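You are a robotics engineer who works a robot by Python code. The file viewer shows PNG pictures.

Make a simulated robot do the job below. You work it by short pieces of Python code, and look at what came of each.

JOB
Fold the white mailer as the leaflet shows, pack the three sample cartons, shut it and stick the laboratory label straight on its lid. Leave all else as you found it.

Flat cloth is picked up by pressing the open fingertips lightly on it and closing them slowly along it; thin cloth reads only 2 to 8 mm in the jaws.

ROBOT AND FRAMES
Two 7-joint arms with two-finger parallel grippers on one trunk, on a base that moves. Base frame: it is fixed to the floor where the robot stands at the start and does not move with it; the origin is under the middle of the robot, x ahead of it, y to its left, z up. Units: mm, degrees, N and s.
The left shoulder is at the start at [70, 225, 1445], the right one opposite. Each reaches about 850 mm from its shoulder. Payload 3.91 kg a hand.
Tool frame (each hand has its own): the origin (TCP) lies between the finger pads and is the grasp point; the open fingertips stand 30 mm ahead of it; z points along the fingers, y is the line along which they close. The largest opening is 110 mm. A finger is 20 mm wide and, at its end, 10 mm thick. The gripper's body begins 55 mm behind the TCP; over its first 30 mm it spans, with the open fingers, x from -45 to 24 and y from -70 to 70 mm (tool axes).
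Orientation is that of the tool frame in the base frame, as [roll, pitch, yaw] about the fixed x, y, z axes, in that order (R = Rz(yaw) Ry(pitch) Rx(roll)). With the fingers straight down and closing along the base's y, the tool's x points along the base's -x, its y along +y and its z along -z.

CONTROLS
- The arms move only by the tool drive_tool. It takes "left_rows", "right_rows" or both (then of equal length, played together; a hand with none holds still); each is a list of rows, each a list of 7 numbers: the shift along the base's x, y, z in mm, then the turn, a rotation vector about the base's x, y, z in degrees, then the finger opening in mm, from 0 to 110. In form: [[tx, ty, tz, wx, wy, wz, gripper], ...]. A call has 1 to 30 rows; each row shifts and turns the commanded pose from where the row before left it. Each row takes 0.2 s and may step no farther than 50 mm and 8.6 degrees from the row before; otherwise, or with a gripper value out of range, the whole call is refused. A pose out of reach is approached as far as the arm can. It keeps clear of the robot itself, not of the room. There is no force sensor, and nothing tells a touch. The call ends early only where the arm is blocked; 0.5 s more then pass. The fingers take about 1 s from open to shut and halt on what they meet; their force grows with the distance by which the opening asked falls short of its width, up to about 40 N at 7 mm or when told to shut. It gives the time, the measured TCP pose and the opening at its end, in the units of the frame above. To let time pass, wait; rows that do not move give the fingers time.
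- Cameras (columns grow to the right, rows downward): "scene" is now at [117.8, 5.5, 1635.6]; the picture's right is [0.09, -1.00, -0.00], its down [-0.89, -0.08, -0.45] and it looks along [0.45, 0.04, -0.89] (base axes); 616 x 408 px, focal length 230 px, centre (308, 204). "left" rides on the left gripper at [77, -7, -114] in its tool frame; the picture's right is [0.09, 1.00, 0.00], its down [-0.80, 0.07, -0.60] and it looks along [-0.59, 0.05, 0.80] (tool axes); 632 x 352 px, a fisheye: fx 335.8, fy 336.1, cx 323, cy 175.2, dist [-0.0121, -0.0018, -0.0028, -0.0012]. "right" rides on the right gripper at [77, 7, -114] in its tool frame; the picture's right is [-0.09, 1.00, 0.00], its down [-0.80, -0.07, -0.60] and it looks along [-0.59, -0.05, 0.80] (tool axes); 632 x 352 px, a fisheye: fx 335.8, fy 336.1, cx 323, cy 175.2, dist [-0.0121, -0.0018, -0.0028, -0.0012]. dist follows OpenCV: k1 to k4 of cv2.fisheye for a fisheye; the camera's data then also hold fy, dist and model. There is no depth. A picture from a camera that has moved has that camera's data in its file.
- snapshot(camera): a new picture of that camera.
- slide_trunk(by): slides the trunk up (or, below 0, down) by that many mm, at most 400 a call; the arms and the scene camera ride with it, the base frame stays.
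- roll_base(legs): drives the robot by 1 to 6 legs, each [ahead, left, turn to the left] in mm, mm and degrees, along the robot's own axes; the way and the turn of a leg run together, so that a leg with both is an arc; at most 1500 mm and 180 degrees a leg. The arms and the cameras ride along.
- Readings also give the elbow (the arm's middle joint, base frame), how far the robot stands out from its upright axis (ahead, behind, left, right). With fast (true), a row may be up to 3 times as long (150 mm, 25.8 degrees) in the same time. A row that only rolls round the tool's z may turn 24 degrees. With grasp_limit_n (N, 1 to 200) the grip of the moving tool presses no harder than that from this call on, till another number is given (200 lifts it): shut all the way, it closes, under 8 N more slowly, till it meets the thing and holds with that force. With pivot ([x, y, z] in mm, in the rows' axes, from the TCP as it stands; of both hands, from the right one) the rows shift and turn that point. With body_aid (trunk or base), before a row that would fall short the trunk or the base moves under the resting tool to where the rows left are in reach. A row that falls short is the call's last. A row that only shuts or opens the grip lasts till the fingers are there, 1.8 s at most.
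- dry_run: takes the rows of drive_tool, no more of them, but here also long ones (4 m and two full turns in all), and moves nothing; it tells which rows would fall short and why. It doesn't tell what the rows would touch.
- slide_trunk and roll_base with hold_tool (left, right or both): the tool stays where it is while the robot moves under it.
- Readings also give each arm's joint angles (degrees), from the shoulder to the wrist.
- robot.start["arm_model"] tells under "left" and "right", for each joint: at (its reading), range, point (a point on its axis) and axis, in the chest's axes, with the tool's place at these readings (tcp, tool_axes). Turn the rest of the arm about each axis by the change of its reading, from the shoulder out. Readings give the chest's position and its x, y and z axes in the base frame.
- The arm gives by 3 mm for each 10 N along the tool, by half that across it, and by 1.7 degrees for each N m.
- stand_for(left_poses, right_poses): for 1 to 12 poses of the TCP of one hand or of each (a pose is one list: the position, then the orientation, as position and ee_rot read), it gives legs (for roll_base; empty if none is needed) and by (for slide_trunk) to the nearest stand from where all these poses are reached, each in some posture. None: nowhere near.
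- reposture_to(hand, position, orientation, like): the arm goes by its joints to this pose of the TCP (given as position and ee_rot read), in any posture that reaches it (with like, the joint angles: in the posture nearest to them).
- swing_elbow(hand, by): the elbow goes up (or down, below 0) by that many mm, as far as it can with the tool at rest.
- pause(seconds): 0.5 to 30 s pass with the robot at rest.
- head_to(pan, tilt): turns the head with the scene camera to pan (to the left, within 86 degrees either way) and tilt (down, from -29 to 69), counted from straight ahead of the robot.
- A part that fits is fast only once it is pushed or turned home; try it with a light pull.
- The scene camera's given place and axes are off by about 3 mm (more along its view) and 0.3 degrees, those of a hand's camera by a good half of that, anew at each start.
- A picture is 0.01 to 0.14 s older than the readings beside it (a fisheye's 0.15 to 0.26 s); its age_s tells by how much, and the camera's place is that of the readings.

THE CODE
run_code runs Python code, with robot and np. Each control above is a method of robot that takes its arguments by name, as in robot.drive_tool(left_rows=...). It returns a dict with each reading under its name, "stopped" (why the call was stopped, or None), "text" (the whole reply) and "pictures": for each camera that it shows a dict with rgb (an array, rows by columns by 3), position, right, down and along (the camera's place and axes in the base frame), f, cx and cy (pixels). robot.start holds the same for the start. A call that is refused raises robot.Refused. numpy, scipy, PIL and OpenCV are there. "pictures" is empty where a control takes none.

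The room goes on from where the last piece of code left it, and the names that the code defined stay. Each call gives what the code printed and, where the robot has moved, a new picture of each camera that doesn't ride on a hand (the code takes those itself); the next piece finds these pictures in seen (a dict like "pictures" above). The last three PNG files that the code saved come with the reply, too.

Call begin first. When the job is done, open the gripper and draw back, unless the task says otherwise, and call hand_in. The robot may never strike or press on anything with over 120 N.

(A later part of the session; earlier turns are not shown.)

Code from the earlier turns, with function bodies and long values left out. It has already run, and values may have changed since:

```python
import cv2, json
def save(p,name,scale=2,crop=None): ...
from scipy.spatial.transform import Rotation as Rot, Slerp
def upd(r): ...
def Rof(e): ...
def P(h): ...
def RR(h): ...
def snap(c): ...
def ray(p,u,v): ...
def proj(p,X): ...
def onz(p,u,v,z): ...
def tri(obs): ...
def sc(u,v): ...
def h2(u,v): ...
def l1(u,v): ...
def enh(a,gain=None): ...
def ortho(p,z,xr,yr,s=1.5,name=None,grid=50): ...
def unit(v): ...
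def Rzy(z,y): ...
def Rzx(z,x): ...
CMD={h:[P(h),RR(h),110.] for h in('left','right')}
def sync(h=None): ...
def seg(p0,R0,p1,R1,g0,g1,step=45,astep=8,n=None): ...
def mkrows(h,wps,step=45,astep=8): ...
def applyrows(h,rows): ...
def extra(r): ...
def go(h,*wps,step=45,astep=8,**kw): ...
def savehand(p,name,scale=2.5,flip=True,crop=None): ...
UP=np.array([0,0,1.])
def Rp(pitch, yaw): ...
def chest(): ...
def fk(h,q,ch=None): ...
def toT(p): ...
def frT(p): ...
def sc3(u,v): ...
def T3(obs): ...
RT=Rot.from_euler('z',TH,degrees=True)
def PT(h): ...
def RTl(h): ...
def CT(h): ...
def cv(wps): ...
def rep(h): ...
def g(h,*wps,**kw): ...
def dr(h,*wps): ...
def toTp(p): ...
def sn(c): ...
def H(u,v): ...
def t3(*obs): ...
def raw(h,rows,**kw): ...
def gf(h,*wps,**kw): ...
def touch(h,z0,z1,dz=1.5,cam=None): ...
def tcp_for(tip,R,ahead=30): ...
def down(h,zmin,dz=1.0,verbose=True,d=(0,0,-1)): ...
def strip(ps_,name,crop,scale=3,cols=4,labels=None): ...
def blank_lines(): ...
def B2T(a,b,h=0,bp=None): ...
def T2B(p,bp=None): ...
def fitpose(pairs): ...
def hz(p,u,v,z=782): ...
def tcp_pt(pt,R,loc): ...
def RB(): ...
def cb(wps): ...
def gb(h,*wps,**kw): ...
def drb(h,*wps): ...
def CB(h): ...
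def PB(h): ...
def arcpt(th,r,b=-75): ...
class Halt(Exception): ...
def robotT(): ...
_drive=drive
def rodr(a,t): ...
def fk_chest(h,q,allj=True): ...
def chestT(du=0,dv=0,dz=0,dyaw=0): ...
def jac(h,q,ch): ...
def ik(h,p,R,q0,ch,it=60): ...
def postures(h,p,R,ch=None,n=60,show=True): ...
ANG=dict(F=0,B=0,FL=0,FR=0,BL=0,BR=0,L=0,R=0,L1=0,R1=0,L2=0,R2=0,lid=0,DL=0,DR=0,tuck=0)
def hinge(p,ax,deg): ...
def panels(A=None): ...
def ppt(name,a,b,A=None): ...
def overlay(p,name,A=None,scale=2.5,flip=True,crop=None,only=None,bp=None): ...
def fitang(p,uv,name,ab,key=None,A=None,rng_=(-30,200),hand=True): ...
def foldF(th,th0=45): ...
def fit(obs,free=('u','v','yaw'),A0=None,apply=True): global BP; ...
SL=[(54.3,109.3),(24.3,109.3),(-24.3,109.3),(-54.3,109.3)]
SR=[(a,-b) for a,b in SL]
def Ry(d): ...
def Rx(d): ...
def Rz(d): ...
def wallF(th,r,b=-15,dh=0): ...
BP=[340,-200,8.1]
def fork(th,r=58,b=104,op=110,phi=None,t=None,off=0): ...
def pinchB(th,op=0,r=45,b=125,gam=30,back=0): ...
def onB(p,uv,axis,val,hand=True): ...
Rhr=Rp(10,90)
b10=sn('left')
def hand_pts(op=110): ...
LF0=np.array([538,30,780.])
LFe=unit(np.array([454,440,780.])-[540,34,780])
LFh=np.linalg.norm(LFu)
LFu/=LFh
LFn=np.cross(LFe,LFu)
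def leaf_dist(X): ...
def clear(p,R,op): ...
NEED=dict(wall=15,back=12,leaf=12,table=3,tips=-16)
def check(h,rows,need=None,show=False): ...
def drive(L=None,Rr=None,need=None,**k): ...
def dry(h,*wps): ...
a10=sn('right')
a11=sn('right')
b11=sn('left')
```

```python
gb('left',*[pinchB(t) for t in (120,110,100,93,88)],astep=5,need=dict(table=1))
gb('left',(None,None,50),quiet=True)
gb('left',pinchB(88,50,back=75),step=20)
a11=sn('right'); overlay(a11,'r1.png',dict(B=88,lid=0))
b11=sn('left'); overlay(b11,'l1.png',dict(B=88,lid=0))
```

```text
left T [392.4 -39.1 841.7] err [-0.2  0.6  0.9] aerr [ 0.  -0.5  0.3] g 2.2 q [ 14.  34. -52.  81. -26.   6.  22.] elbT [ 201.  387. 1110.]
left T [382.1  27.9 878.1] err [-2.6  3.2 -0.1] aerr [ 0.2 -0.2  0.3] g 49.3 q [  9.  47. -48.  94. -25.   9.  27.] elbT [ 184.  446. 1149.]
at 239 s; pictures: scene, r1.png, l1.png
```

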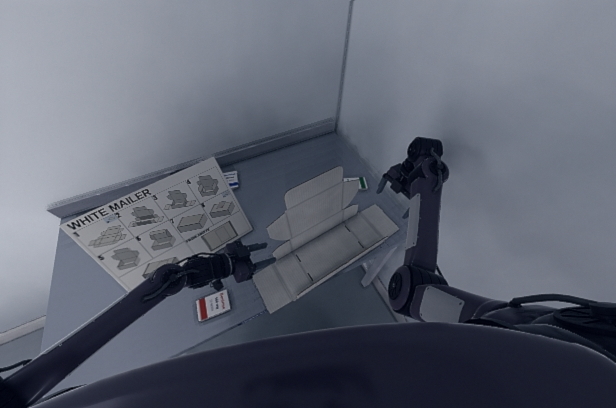

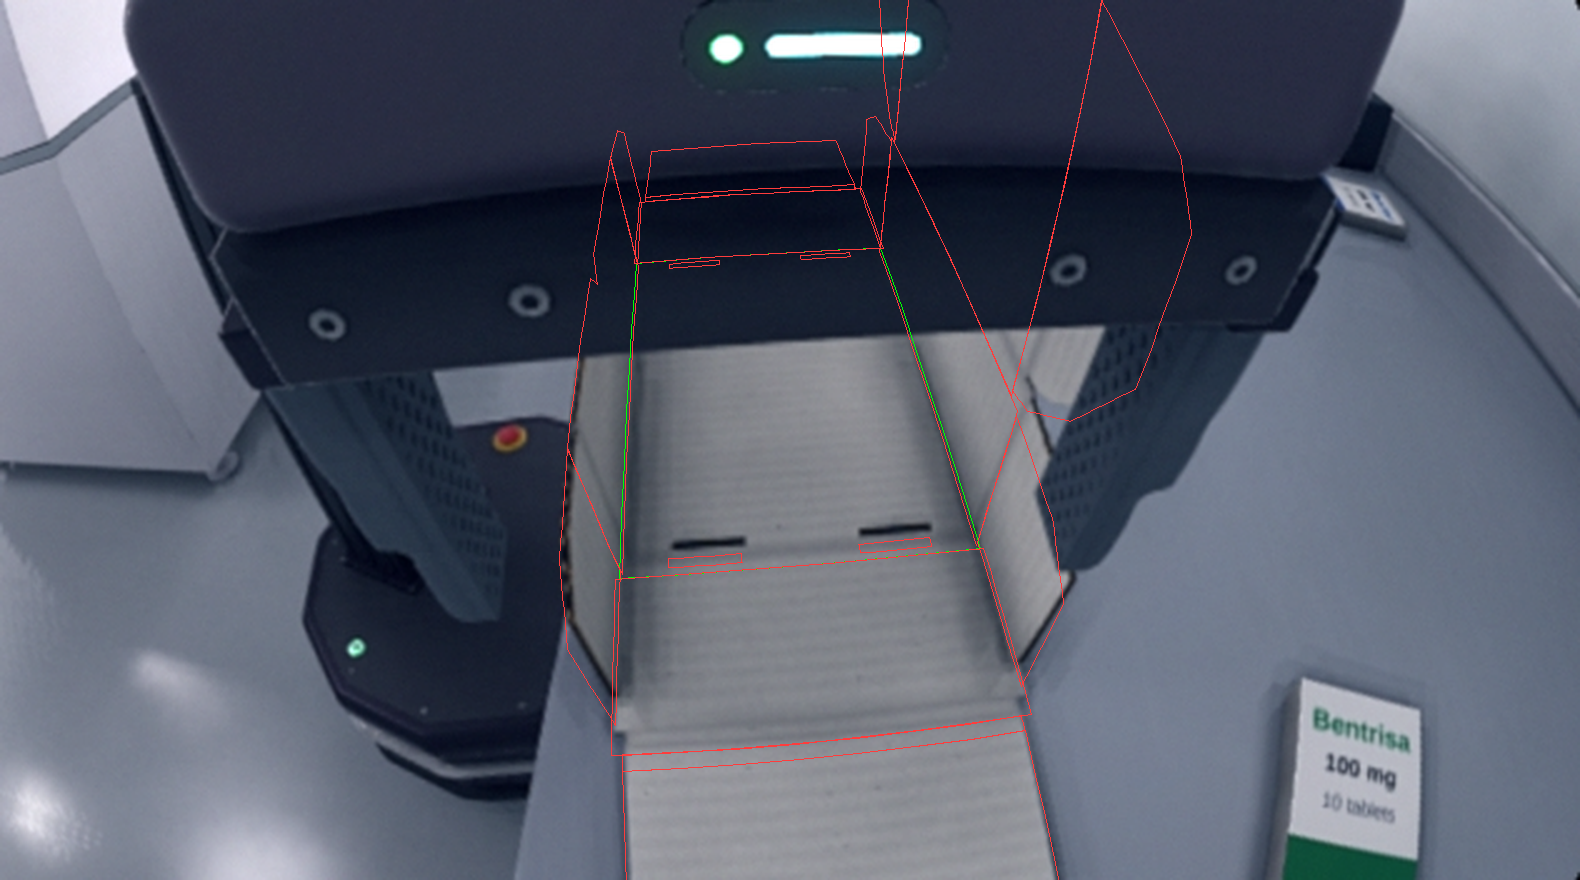

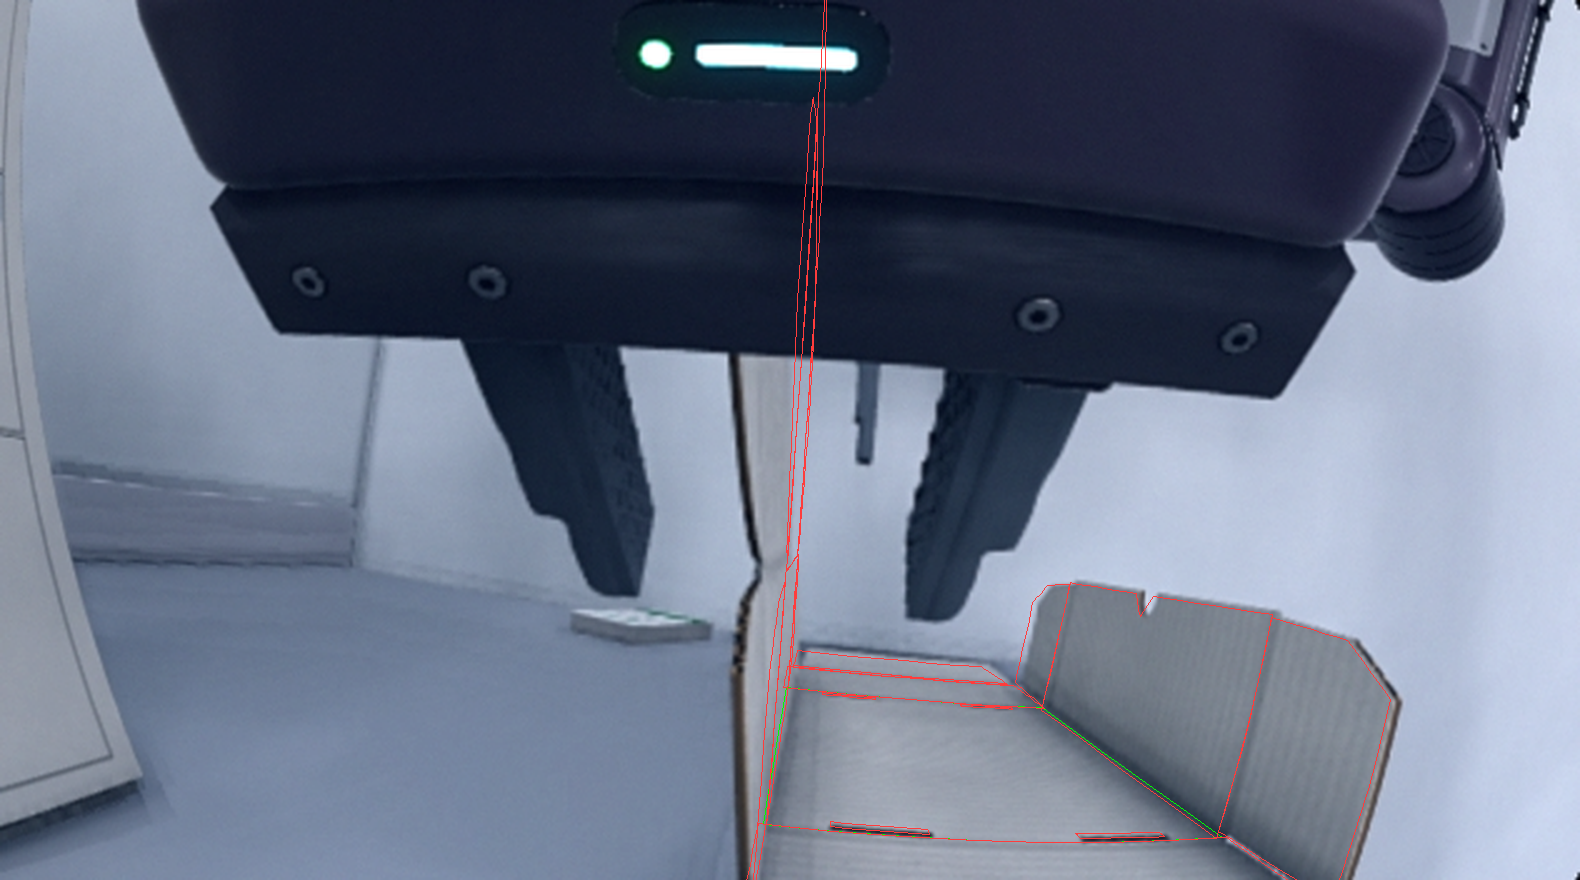

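```python
BP[0]-=1
gb('left',pinchB(84,50,r=51,b=126),step=20,quiet=True)
gb('left',(None,None,20),(None,None,0),quiet=True)
gb('left',*[pinchB(t,r=51,b=126) for t in (92,100,110,118,124,129,133)],astep=5,need=dict(table=1))
upd(robot.pause(seconds=2))
gb('left',*[pinchB(t,r=51,b=126) for t in (124,115,105,95,88)],astep=5,need=dict(table=1),quiet=True)
gb('left',(None,None,50),quiet=True)
gb('left',pinchB(88,50,back=75),step=20)
a11=sn('right'); overlay(a11,'r1.png',dict(B=88,lid=0))
b11=sn('left'); overlay(b11,'l1.png',dict(B=88,lid=0))
```

```text
left T [344.8 -43.7 829.5] err [0.  1.7 0.4] aerr [ 0.  -0.2 -0.2] g 2.2 q [  3.  32. -63.  86.  14.   5. -22.] elbT [ 144.  391. 1095.]
left T [381.6  26.7 878.3] err [-2.1  2.   0.1] aerr [ 0.1 -0.4  0.1] g 50.4 q [  9.  48. -49.  94. -25.   8.  28.] elbT [ 186.  449. 1150.]
at 251 s; pictures: scene, r1.png, l1.png
```

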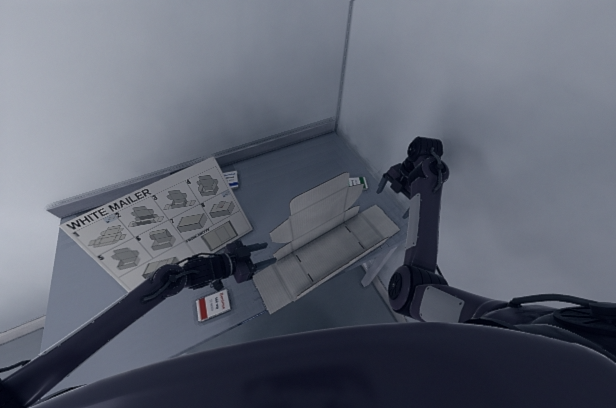

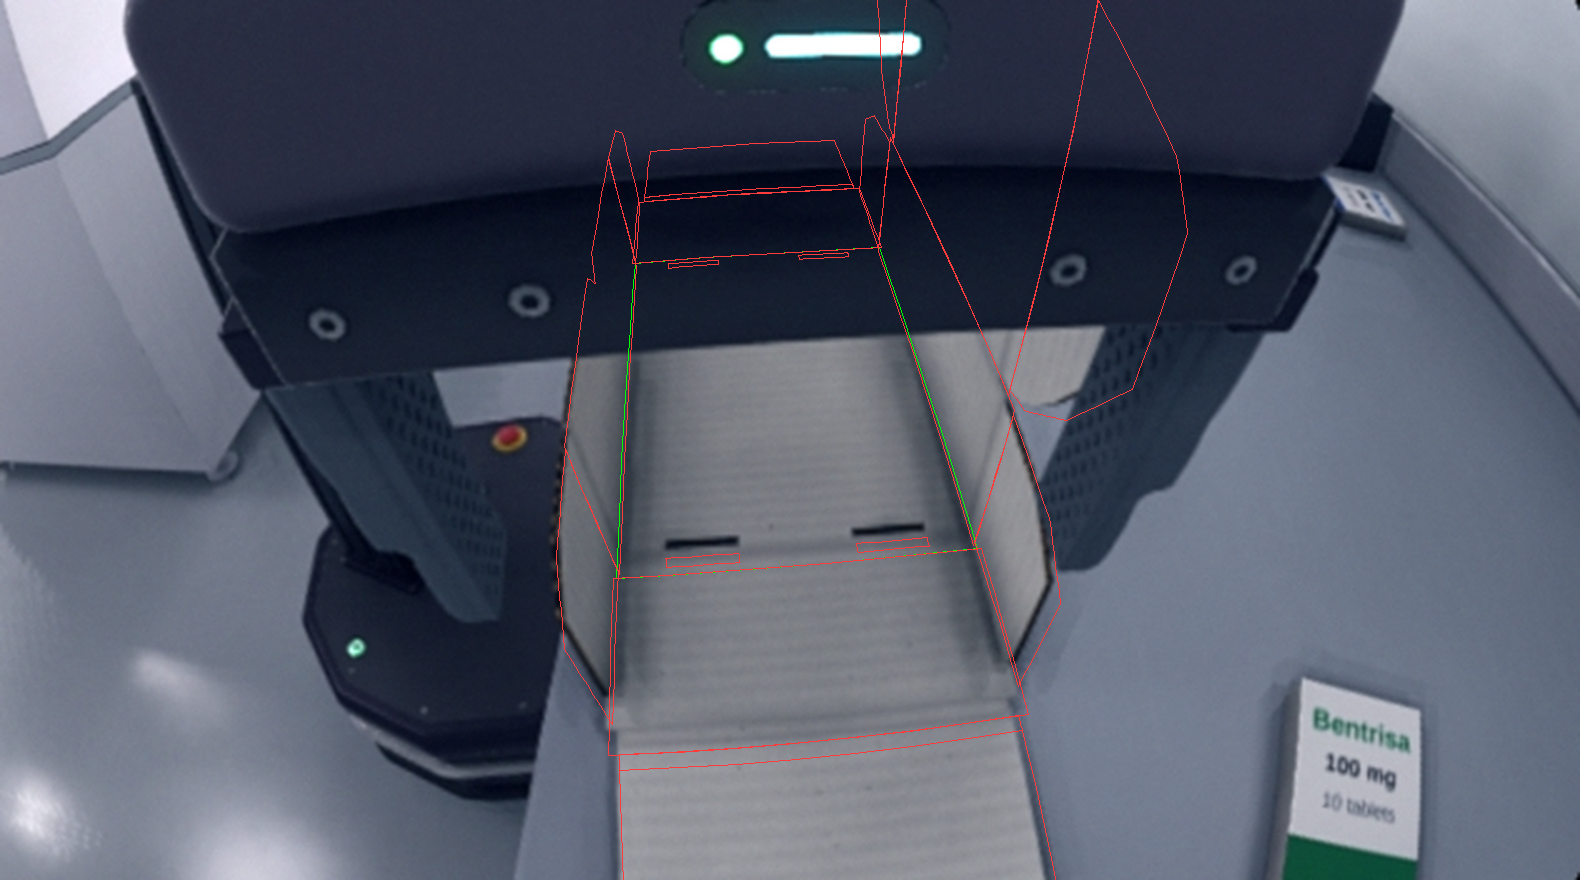

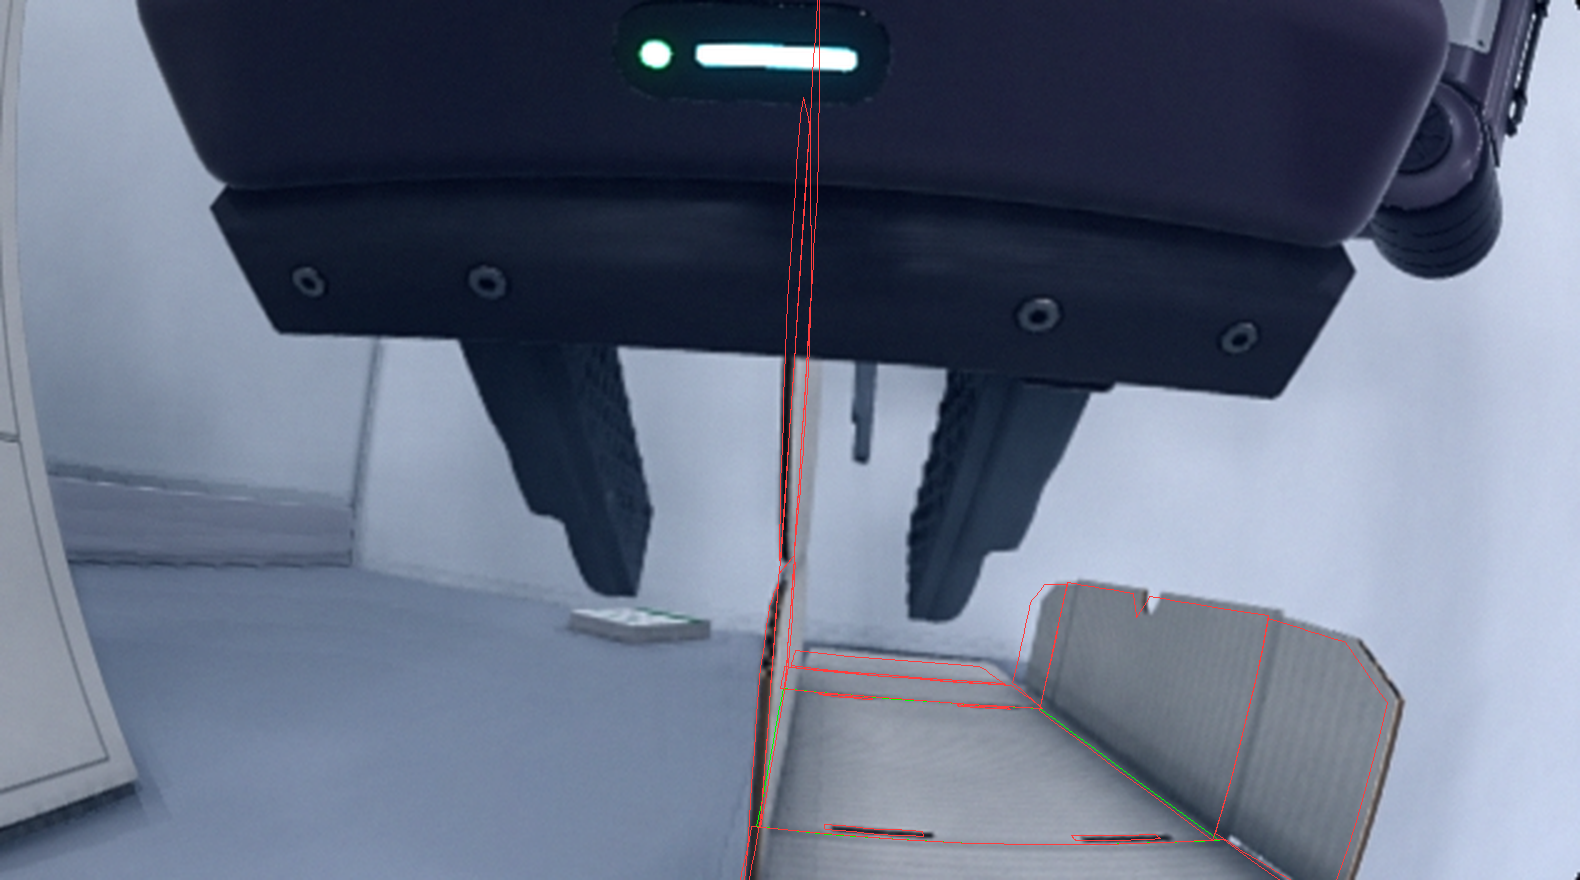

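```python
ZT=783; ANG.update(B=88,lid=0)
obs=[(a11,(666,545),'base',SR[3]),(a11,(738,540),'base',SR[2]),(a11,(853,532),'base',SR[1]),(a11,(923,526),'base',SR[0]),
 (b11,(833,828),'base',SL[0]),(b11,(932,835),'base',SL[1]),(b11,(1080,839),'base',SL[2]),(b11,(1171,838),'base',SL[3]),
 (b11,(1281,610),'F',(-150,113)),(b11,(1400,702),'FL',(-133,183)),(b11,(1360,640),'FL',(-146,158)),(a11,(609,729),'R',(-76,-193.5)),(a11,(1050,578),'BR',(133,-183)),(b11,(786,562),'lid',(152.5,107))]
fit(obs,free=('u','v','yaw','F','B'))
overlay(a11,'r1.png'); overlay(b11,'l1.png')
```

```text
{'u': 335.3, 'v': -192.1, 'yaw': 8.3, 'F': 85.3, 'B': 88.9} res mm [0.7 0.5 0.5 0.7 2.  1.7 1.8 1.  1.3 1.4 0.4 1.9 1.2 1.7]
at 251 s; pictures: r1.png, l1.png
```

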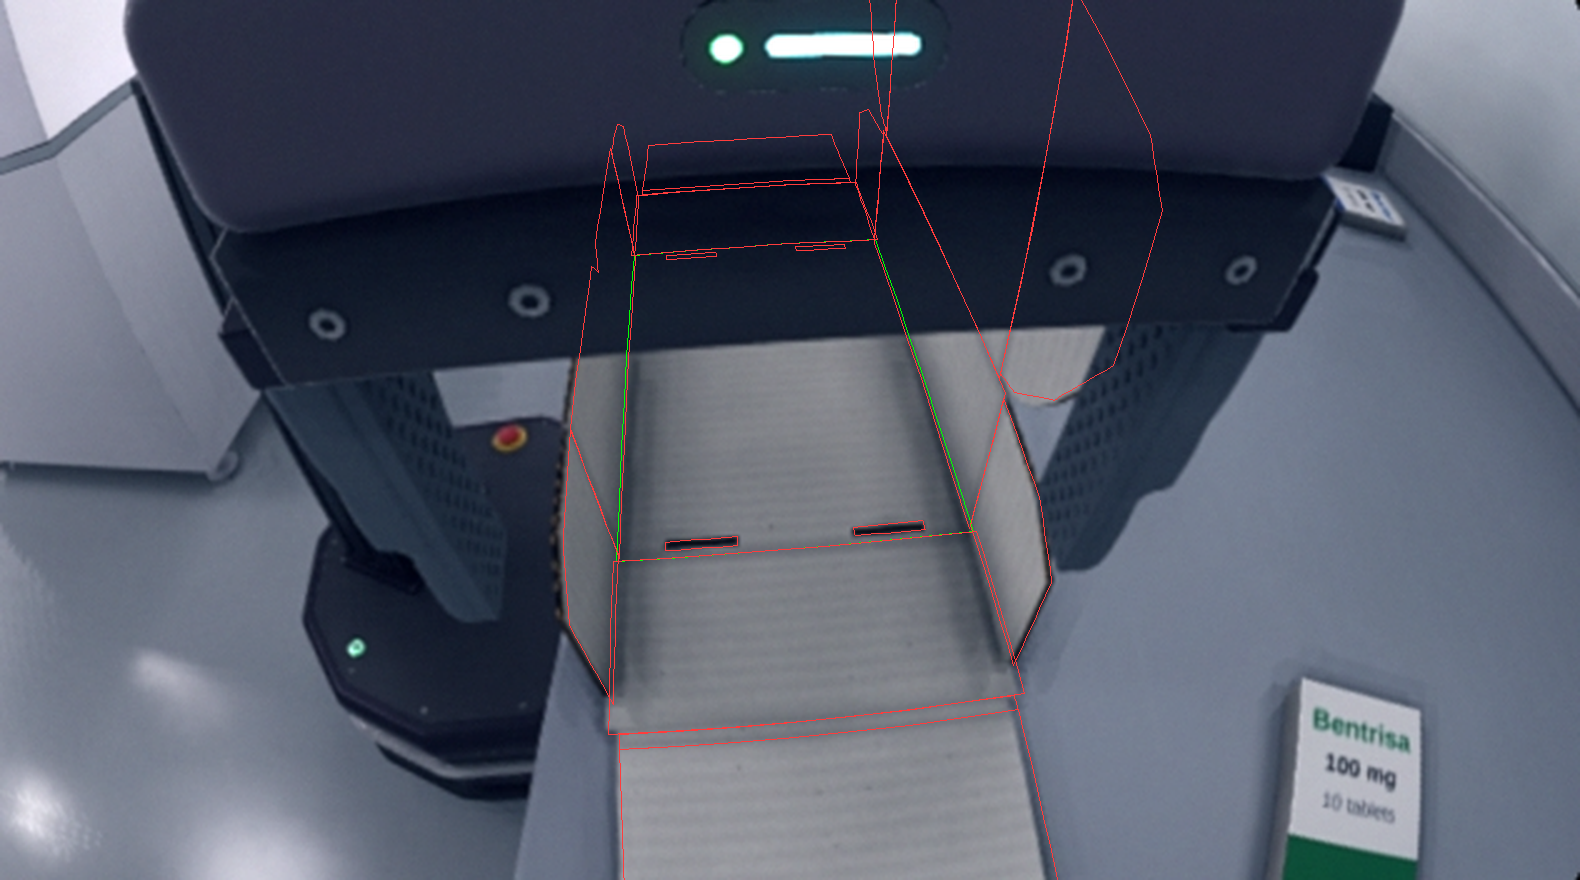

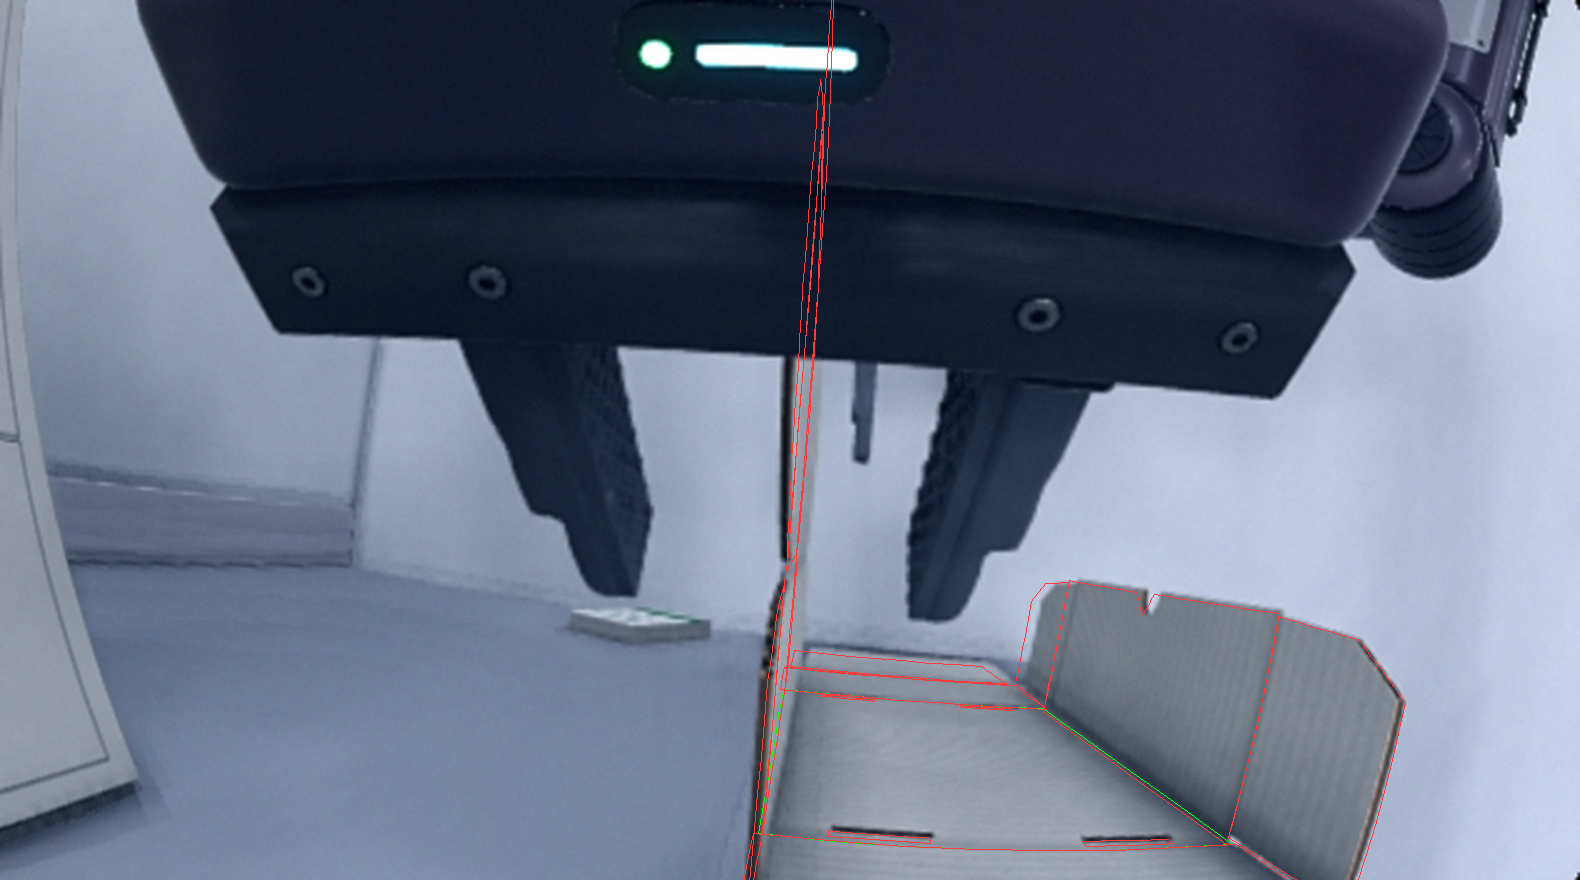

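```python
from matplotlib.path import Path as MPath
```

```text
Traceback (most recent call last):
  File "code67", line 2, in <module>
    from matplotlib.path import Path as MPath
ModuleNotFoundError: No module named 'matplotlib'
at 251 s; pictures: none, as the robot has not moved
```

```python
_PS={}
def psamples(name,poly):
    if name not in _PS:
        poly=np.array(poly,float); pts=[]
        for i in range(len(poly)):
            a,b=poly[i],poly[(i+1)%len(poly)]; n=max(2,int(np.linalg.norm(b-a)/3))
            pts+=[a+(b-a)*t for t in np.linspace(0,1,n)]
        c=poly.astype(np.float32)
        for x in np.arange(poly[:,0].min(),poly[:,0].max(),6):
            for y in np.arange(poly[:,1].min(),poly[:,1].max(),6):
                if cv2.pointPolygonTest(c,(float(x),float(y)),False)>0: pts.append((x,y))
        pts=np.array(pts); _PS[name]=np.c_[pts,np.full(len(pts),-1.3),np.ones(len(pts))]
    return _PS[name]
def hand_boxes(op):
    Bx={}
    for s,n in((1,'f+'),(-1,'f-')):
        y=sorted([s*op/2,s*(op/2+10)]); y2=sorted([s*op/2,s*(op/2+15)])
        Bx[n]=[((-10,y[0],5),(10,y[1],30)),((-10,y2[0],-55),(10,y2[1],5))]
    Bx['body']=[((-26,-70,-118),(26,70,-55)),((-48,-28,-122),(-20,28,-58)),((-40,-40,-165),(40,40,-118)),((-50,-50,-240),(50,50,-165))]
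    Bx['cam']=[((58,-24,-142),(100,24,-98)),((24,-16,-170),(100,16,-120))]
    return Bx
def cardclear(p,R,op,A=None,skip=()):
    out={}; Rm=R.as_matrix(); Bx=hand_boxes(op)
    for k,(M,poly) in panels(A).items():
        if k.startswith('s'): continue
        X=((psamples(k,poly)@M.T)[:,:3]-p)@Rm
        for n,bs in Bx.items():
            if (n,k) in skip: continue
            d=1e9
            for lo,hi in bs:
                q=np.maximum(np.array(lo)-X,X-np.array(hi)); dd=np.linalg.norm(np.maximum(q,0),axis=1)+np.minimum(q.max(1),0); d=min(d,dd.min())
            out[(n,k)]=d-1.3
    return out
def pathclear(ws,As,skip=(),thr=12):
    worst={}
    for i,(w,A) in enumerate(zip(ws,As)):
        for k,d in cardclear(np.array(w[0],float),w[1],w[2],A,skip).items():
            if d<thr and (k not in worst or d<worst[k][0]): worst[k]=(round(float(d)),i)
    print(worst)
def earB(s,psi,r=52,h=42,el=42,op=50,pmax=85,lag=0):
    "fork on a back ear; s=+1 left. Camera up. The outer pad pushes."
    p=np.radians(psi); d=np.array([-np.sin(p),s*np.cos(p),0]); n=np.array([np.cos(p),s*np.sin(p),0])
    az=np.radians(min(psi,pmax)); da=np.array([-np.sin(az),s*np.cos(az),0]); na=np.array([np.cos(az),s*np.sin(az),0]); e=np.radians(el)
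    z=-(da*np.cos(e)+UP*np.sin(e)); R=Rzx(z,UP); sy=np.sign(R.apply([0,1,0])@na)
    pt=np.array([75.2,s*113,h])+d*r+n*(1.4+lag)
    return (tcp_pt(pt,R,[0,sy*op/2,30]),R,op)
psis=list(range(0,131,10))
for el in(42,50):
  for s in(1,-1):
    ws=[earB(s,p,el=el) for p in psis]; nm='BL' if s>0 else 'BR'
    print(el,s); pathclear(ws,[{nm:p} for p in psis])
    cs=[clear(*cb([w])[0]) for w in ws]; print({k:round(float(min(c[k] for c in cs))) for k in cs[0]})
```

```text
42 1
{('f-', 'BL'): (-3, 13), ('body', 'FL'): (-7, 7), ('body', 'F'): (-7, 8)}
{'wall': 381, 'back': 494, 'leaf': 122, 'table': 69, 'tips': 38}
42 -1
{('f+', 'BR'): (-2, 13), ('body', 'FR'): (-7, 7), ('body', 'F'): (-7, 8)}
{'wall': 27, 'back': 419, 'leaf': 291, 'table': 69, 'tips': 38}
50 1
{('f-', 'BL'): (-3, 13), ('cam', 'DL'): (10, 0), ('body', 'FL'): (4, 7), ('body', 'F'): (4, 7)}
{'wall': 381, 'back': 508, 'leaf': 129, 'table': 82, 'tips': 39}
50 -1
{('f+', 'BR'): (-2, 13), ('cam', 'DR'): (10, 0), ('body', 'FR'): (4, 7), ('body', 'F'): (4, 7)}
{'wall': 49, 'back': 437, 'leaf': 290, 'table': 82, 'tips': 39}
at 251 s; pictures: none, as the robot has not moved
```

```python
def box_pts(op):
    pts=[]
    for bs in hand_boxes(op).values():
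        for lo,hi in bs:
            g_=[np.linspace(lo[i],hi[i],max(2,int((hi[i]-lo[i])/15)+1)) for i in range(3)]
            pts+=list(np.stack(np.meshgrid(*g_),-1).reshape(-1,3))
    return np.array(pts)
def handhand(w1,w2):
    X=(np.array(w1[0])+w1[1].apply(box_pts(w1[2]))-np.array(w2[0]))@w2[1].as_matrix(); d=1e9
    for bs in hand_boxes(w2[2]).values():
        for lo,hi in bs:
            q=np.maximum(np.array(lo)-X,X-np.array(hi)); d=min(d,(np.linalg.norm(np.maximum(q,0),axis=1)+np.minimum(q.max(1),0)).min())
    return d
def curB(h): return (CB(h),RB().inv()*RT.inv()*CMD[h][1],CMD[h][2])
def fill(h,wps):
    cur=list(curB(h)); out=[]
    for w in wps:
        w=list(w)+[None]*(3-len(w)); nx=[np.array(w[0],float) if w[0] is not None else cur[0],w[1] if w[1] is not None else cur[1],w[2] if w[2] is not None else cur[2]]
        n=max(1,int(np.ceil(max(np.linalg.norm(nx[0]-cur[0])/20,(nx[1]*cur[1].inv()).magnitude()/0.15))))
        sl=Slerp([0,1],Rot.concatenate([cur[1],nx[1]]))
        for t in np.linspace(0,1,n+1)[1:]: out.append((cur[0]+(nx[0]-cur[0])*t,sl(t),nx[2]))
        cur=nx
    return out
def pv(h,*wps,A=None,thr=10):
    "preview a free move: card, other hand, room, reach"
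    ws=fill(h,wps); pathclear(ws,[A]*len(ws),thr=thr); o=curB('left' if h=='right' else 'right')
    print('hand-hand',round(min(handhand(w,o) for w in ws))); drb(h,*wps)
def hold(h,a,b,R,op=80,F=7,tipoff=None):
    lo=10*np.sqrt(max(0,1-R.apply([0,0,1])[2]**2))
    gb(h,(tcp_for([a,b,lo+12],R),R,op),quiet=True,step=30)
    gb(h,(tcp_for([a,b,lo+3],R),),quiet=True,step=10)
    gb(h,(tcp_for([a,b,lo-F],R),),step=5)
eb=lambda s,p,**k: earB(s,p,**{**dict(r=50,h=48,el=52),**k})
Rhr=Rp(12,90)
wr=[([-5,-170,165],Rhr,80),(tcp_for([-5,-72,125],Rhr),),(tcp_for([-5,-72,15],Rhr),)]
pv('right',*wr)
print([round(handhand(eb(1,p),(tcp_for([-5,-72,0],Rhr),Rhr,80))) for p in psis])
e0=eb(1,0,lag=14); e00=(e0[0]+e0[1].apply([0,0,-60]),e0[1],50)
pv('left',(CB('left')+[0,20,60],),e00,e0)
drb('left',(CB('left')+[0,20,60],),e00,e0,*[eb(1,p) for p in (30,60,90,132)])
```

```text
{}
hand-hand 222
right {'wall': 66, 'back': 504, 'leaf': 307, 'table': 97, 'tips': 16}
every row is in reach 
[203, 192, 181, 169, 157, 142, 121, 102, 84, 70, 62, 53, 45, 38]
{('f-', 'DL'): (2, 15), ('cam', 'DL'): (9, 28)}
hand-hand 359
left {'wall': 557, 'back': 483, 'leaf': 122, 'table': 90, 'tips': 45}
left hand would fall short: row 10 (row 10: the arm would meet the robot's body; short by 1.0 mm and 6.0 degrees; another posture of the arm reaches the last pose; with body_aid the robot looks for a place from which the rows are in reach) 
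left {'wall': 382, 'back': 483, 'leaf': 122, 'table': 90, 'tips': 45}
left hand would fall short: row 10, 15, 16, 17, 18 (row 10: the arm would meet the robot's body; short by 1.0 mm and 6.0 degrees; another posture of the arm reaches the last pose; with body_aid the robot looks for a place from which the rows are in reach)
at 251 s; pictures: scene
```

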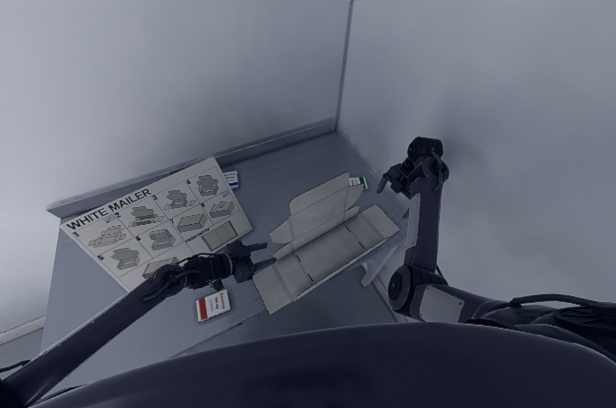

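```python
def earB(s,psi,r=52,h=42,el=42,op=50,pmax=85,lag=0,cam=-1,lead=0):
    p=np.radians(psi); d=np.array([-np.sin(p),s*np.cos(p),0]); n=np.array([np.cos(p),s*np.sin(p),0])
    az=np.radians(min(psi+lead,pmax)); da=np.array([-np.sin(az),s*np.cos(az),0]); na=np.array([np.cos(az),s*np.sin(az),0]); e=np.radians(el)
    z=-(da*np.cos(e)+UP*np.sin(e)); R=Rzx(z,cam*UP); sy=np.sign(R.apply([0,1,0])@na)
    pt=np.array([75.2,s*113,h])+d*r+n*(1.4+lag)
    return (tcp_pt(pt,R,[0,sy*op/2,30]),R,op)
for el,op in((48,50),(52,50),(52,70),(56,70)):
  for s in(1,-1):
    ws=[earB(s,p,el=el,op=op,h=48,r=52) for p in psis]; nm='BL' if s>0 else 'BR'
    print(el,op,s,end=' '); pathclear(ws,[{nm:p} for p in psis])
    cs=[clear(*cb([w])[0]) for w in ws]; print('   ',{k:round(float(min(c[k] for c in cs))) for k in cs[0]})
```

```text
48 50 1 {('f+', 'BL'): (-3, 12)}
    {'wall': 382, 'back': 507, 'leaf': 139, 'table': 80, 'tips': 45}
48 50 -1 {('f-', 'BR'): (-2, 13)}
    {'wall': 33, 'back': 439, 'leaf': 291, 'table': 80, 'tips': 45}
52 50 1 {('f+', 'BL'): (-3, 13), ('body', 'DL'): (7, 0)}
    {'wall': 383, 'back': 506, 'leaf': 141, 'table': 91, 'tips': 45}
52 50 -1 {('f-', 'BR'): (-2, 13), ('body', 'DR'): (7, 0)}
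    {'wall': 39, 'back': 440, 'leaf': 291, 'table': 91, 'tips': 45}
52 70 1 {('f+', 'BL'): (-3, 13), ('body', 'DL'): (10, 0)}
    {'wall': 373, 'back': 511, 'leaf': 150, 'table': 91, 'tips': 45}
52 70 -1 {('f-', 'BR'): (-2, 13), ('body', 'DR'): (10, 0)}
    {'wall': 38, 'back': 450, 'leaf': 278, 'table': 91, 'tips': 45}
56 70 1 {('f+', 'BL'): (-3, 13), ('body', 'DL'): (7, 0)}
    {'wall': 373, 'back': 511, 'leaf': 151, 'table': 102, 'tips': 46}
56 70 -1 {('f-', 'BR'): (-2, 13), ('body', 'DR'): (7, 0)}
    {'wall': 45, 'back': 451, 'leaf': 278, 'table': 102, 'tips': 46}
at 251 s; pictures: none, as the robot has not moved
```

```python
eb=lambda s,p,**k: earB(s,p,**{**dict(r=52,h=48,el=48),**k})
e0=eb(1,0,lag=18); e00=(e0[0]+e0[1].apply([0,0,-40])+[0,25,0],e0[1],50)
pv('left',e00,e0)
drb('left',e00,e0,*[eb(1,p) for p in (30,60,90,130)])
gb('right',*wr[:2]); hold('right',-5,-72,Rhr)
gb('left',e00); gb('left',e0,step=20)
b12=sn('left'); overlay(b12,'l.png')
```

```text
{}
hand-hand 386
left {'wall': 560, 'back': 488, 'leaf': 122, 'table': 76, 'tips': 45}
every row is in reach 
left {'wall': 382, 'back': 488, 'leaf': 122, 'table': 76, 'tips': 45}
every row is in reach 
right T [ 341.6 -266.7  939.4] err [-0.1  3.6  2.1] aerr [-0.1 -0.   0.2] g 79.3 q [   9.  -10.   10.   96.   -3. -109. -121.] elbT [  26. -145. 1068.]
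right T [ 340.4 -267.9  813.8] err [-1.3  2.4  6.4] aerr [ 0.  -0.   0.4] g 79.3 q [   9.   -8.   13.   75.   -5.  -90. -121.] elbT [  23. -156. 1064.]
left T [368.5  54.2 884.6] err [-1.5  2.   1.6] aerr [-0.1 -0.5  0. ] g 50.4 q [ 12.  52. -50. 104. -34. -12.  34.] elbT [ 196.  459. 1166.]
left T [377.2   3.5 854.6] err [-0.3  2.5  1.3] aerr [-0.1 -0.5  0. ] g 50.4 q [ 16.  41. -53.  94. -33. -15.  30.] elbT [ 208.  413. 1132.]
at 258 s; pictures: scene, l.png
```

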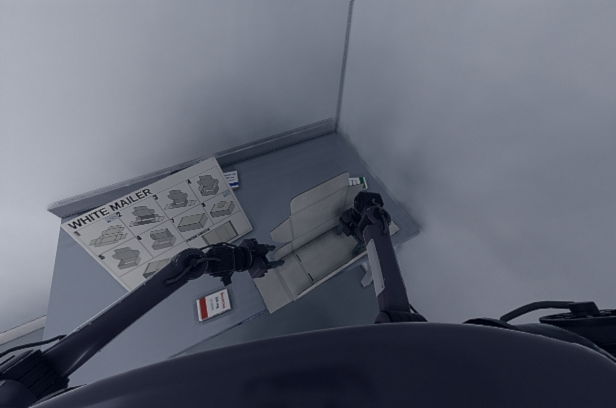

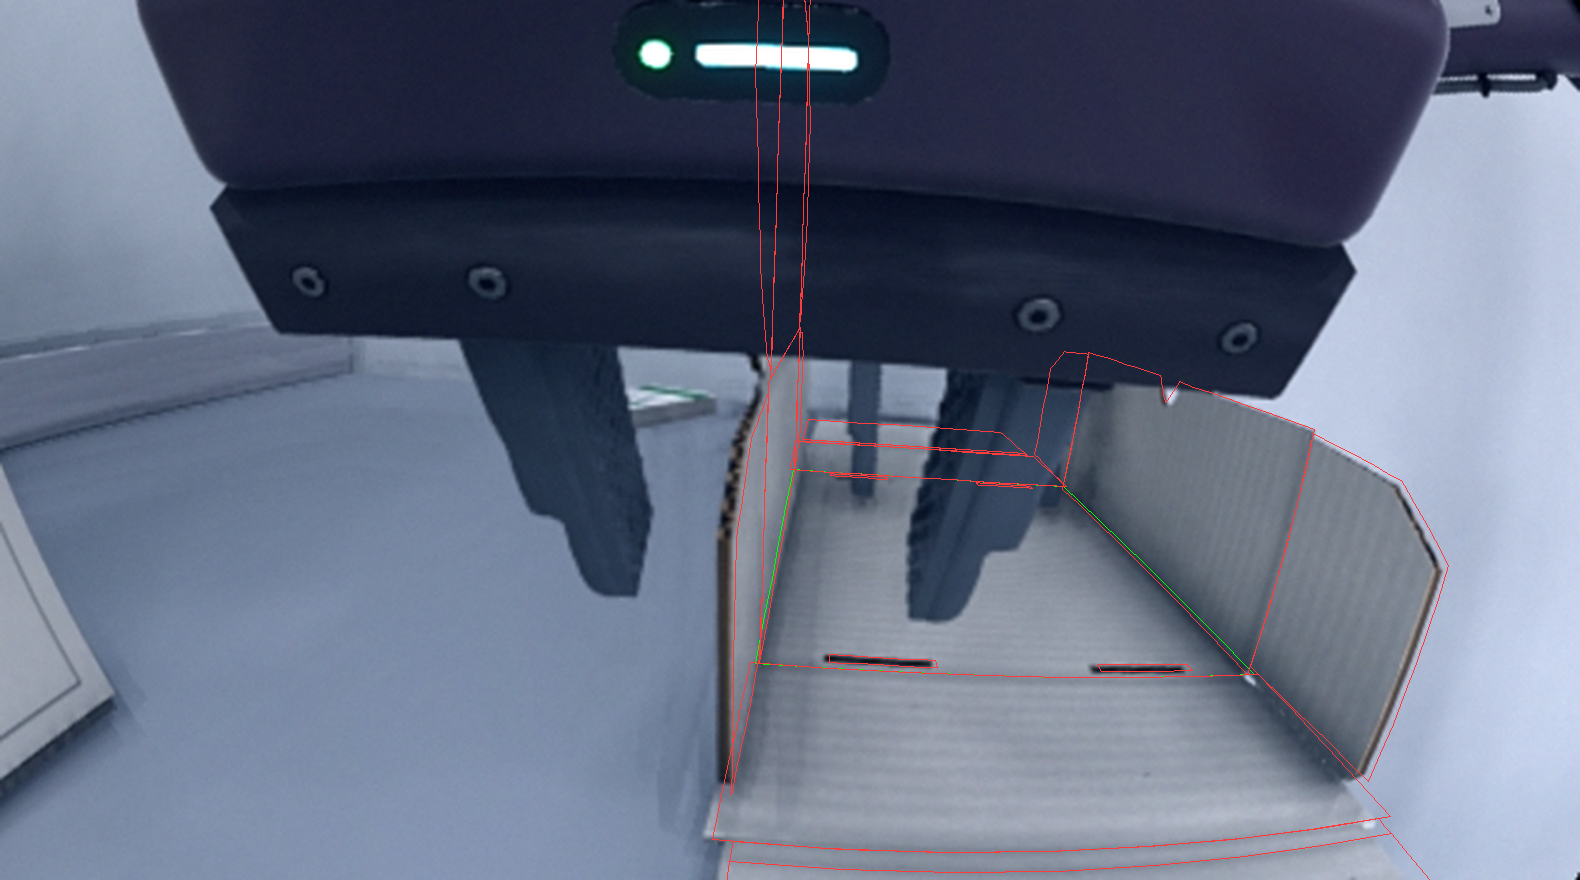

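```python
gb('left',*[eb(1,p) for p in range(0,61,10)],step=15,astep=6)
b12=sn('left'); overlay(b12,'l0.png',dict(BL=60),scale=2)
gb('left',*[eb(1,p) for p in list(range(70,121,10))+[125,129]],step=12,astep=6)
b12=sn('left'); overlay(b12,'l1.png',dict(BL=131))
gb('left',*[eb(1,p) for p in (120,105,90,75)],step=15,astep=6)
b13=sn('left'); overlay(b13,'l2.png',dict(BL=88))
```

```text
left T [318.9 -56.6 856.6] err [1.1 8.1 3.3] aerr [ 0.8 -0.5  0.3] g 52.2 q [  3.  14. -71.  93.  53. -50.  17.] elbT [ 117.  305. 1061.]
left T [ 337.7 -130.3  853.6] err [-0.9  2.5  0.3] aerr [ 0.6 -0.2  0. ] g 50.7 q [ 27.  -6. -94.  63.  63. -76.  49.] elbT [ 193.  174. 1088.]
left T [318.6 -81.  851.7] err [-0.6  3.5 -1.6] aerr [ 0.4 -0.3 -0.3] g 50.4 q [ 27.   8. -99.  81.  64. -73.  45.] elbT [ 214.  245. 1088.]
at 267 s; pictures: scene, l0.png, l1.png, l2.png
```

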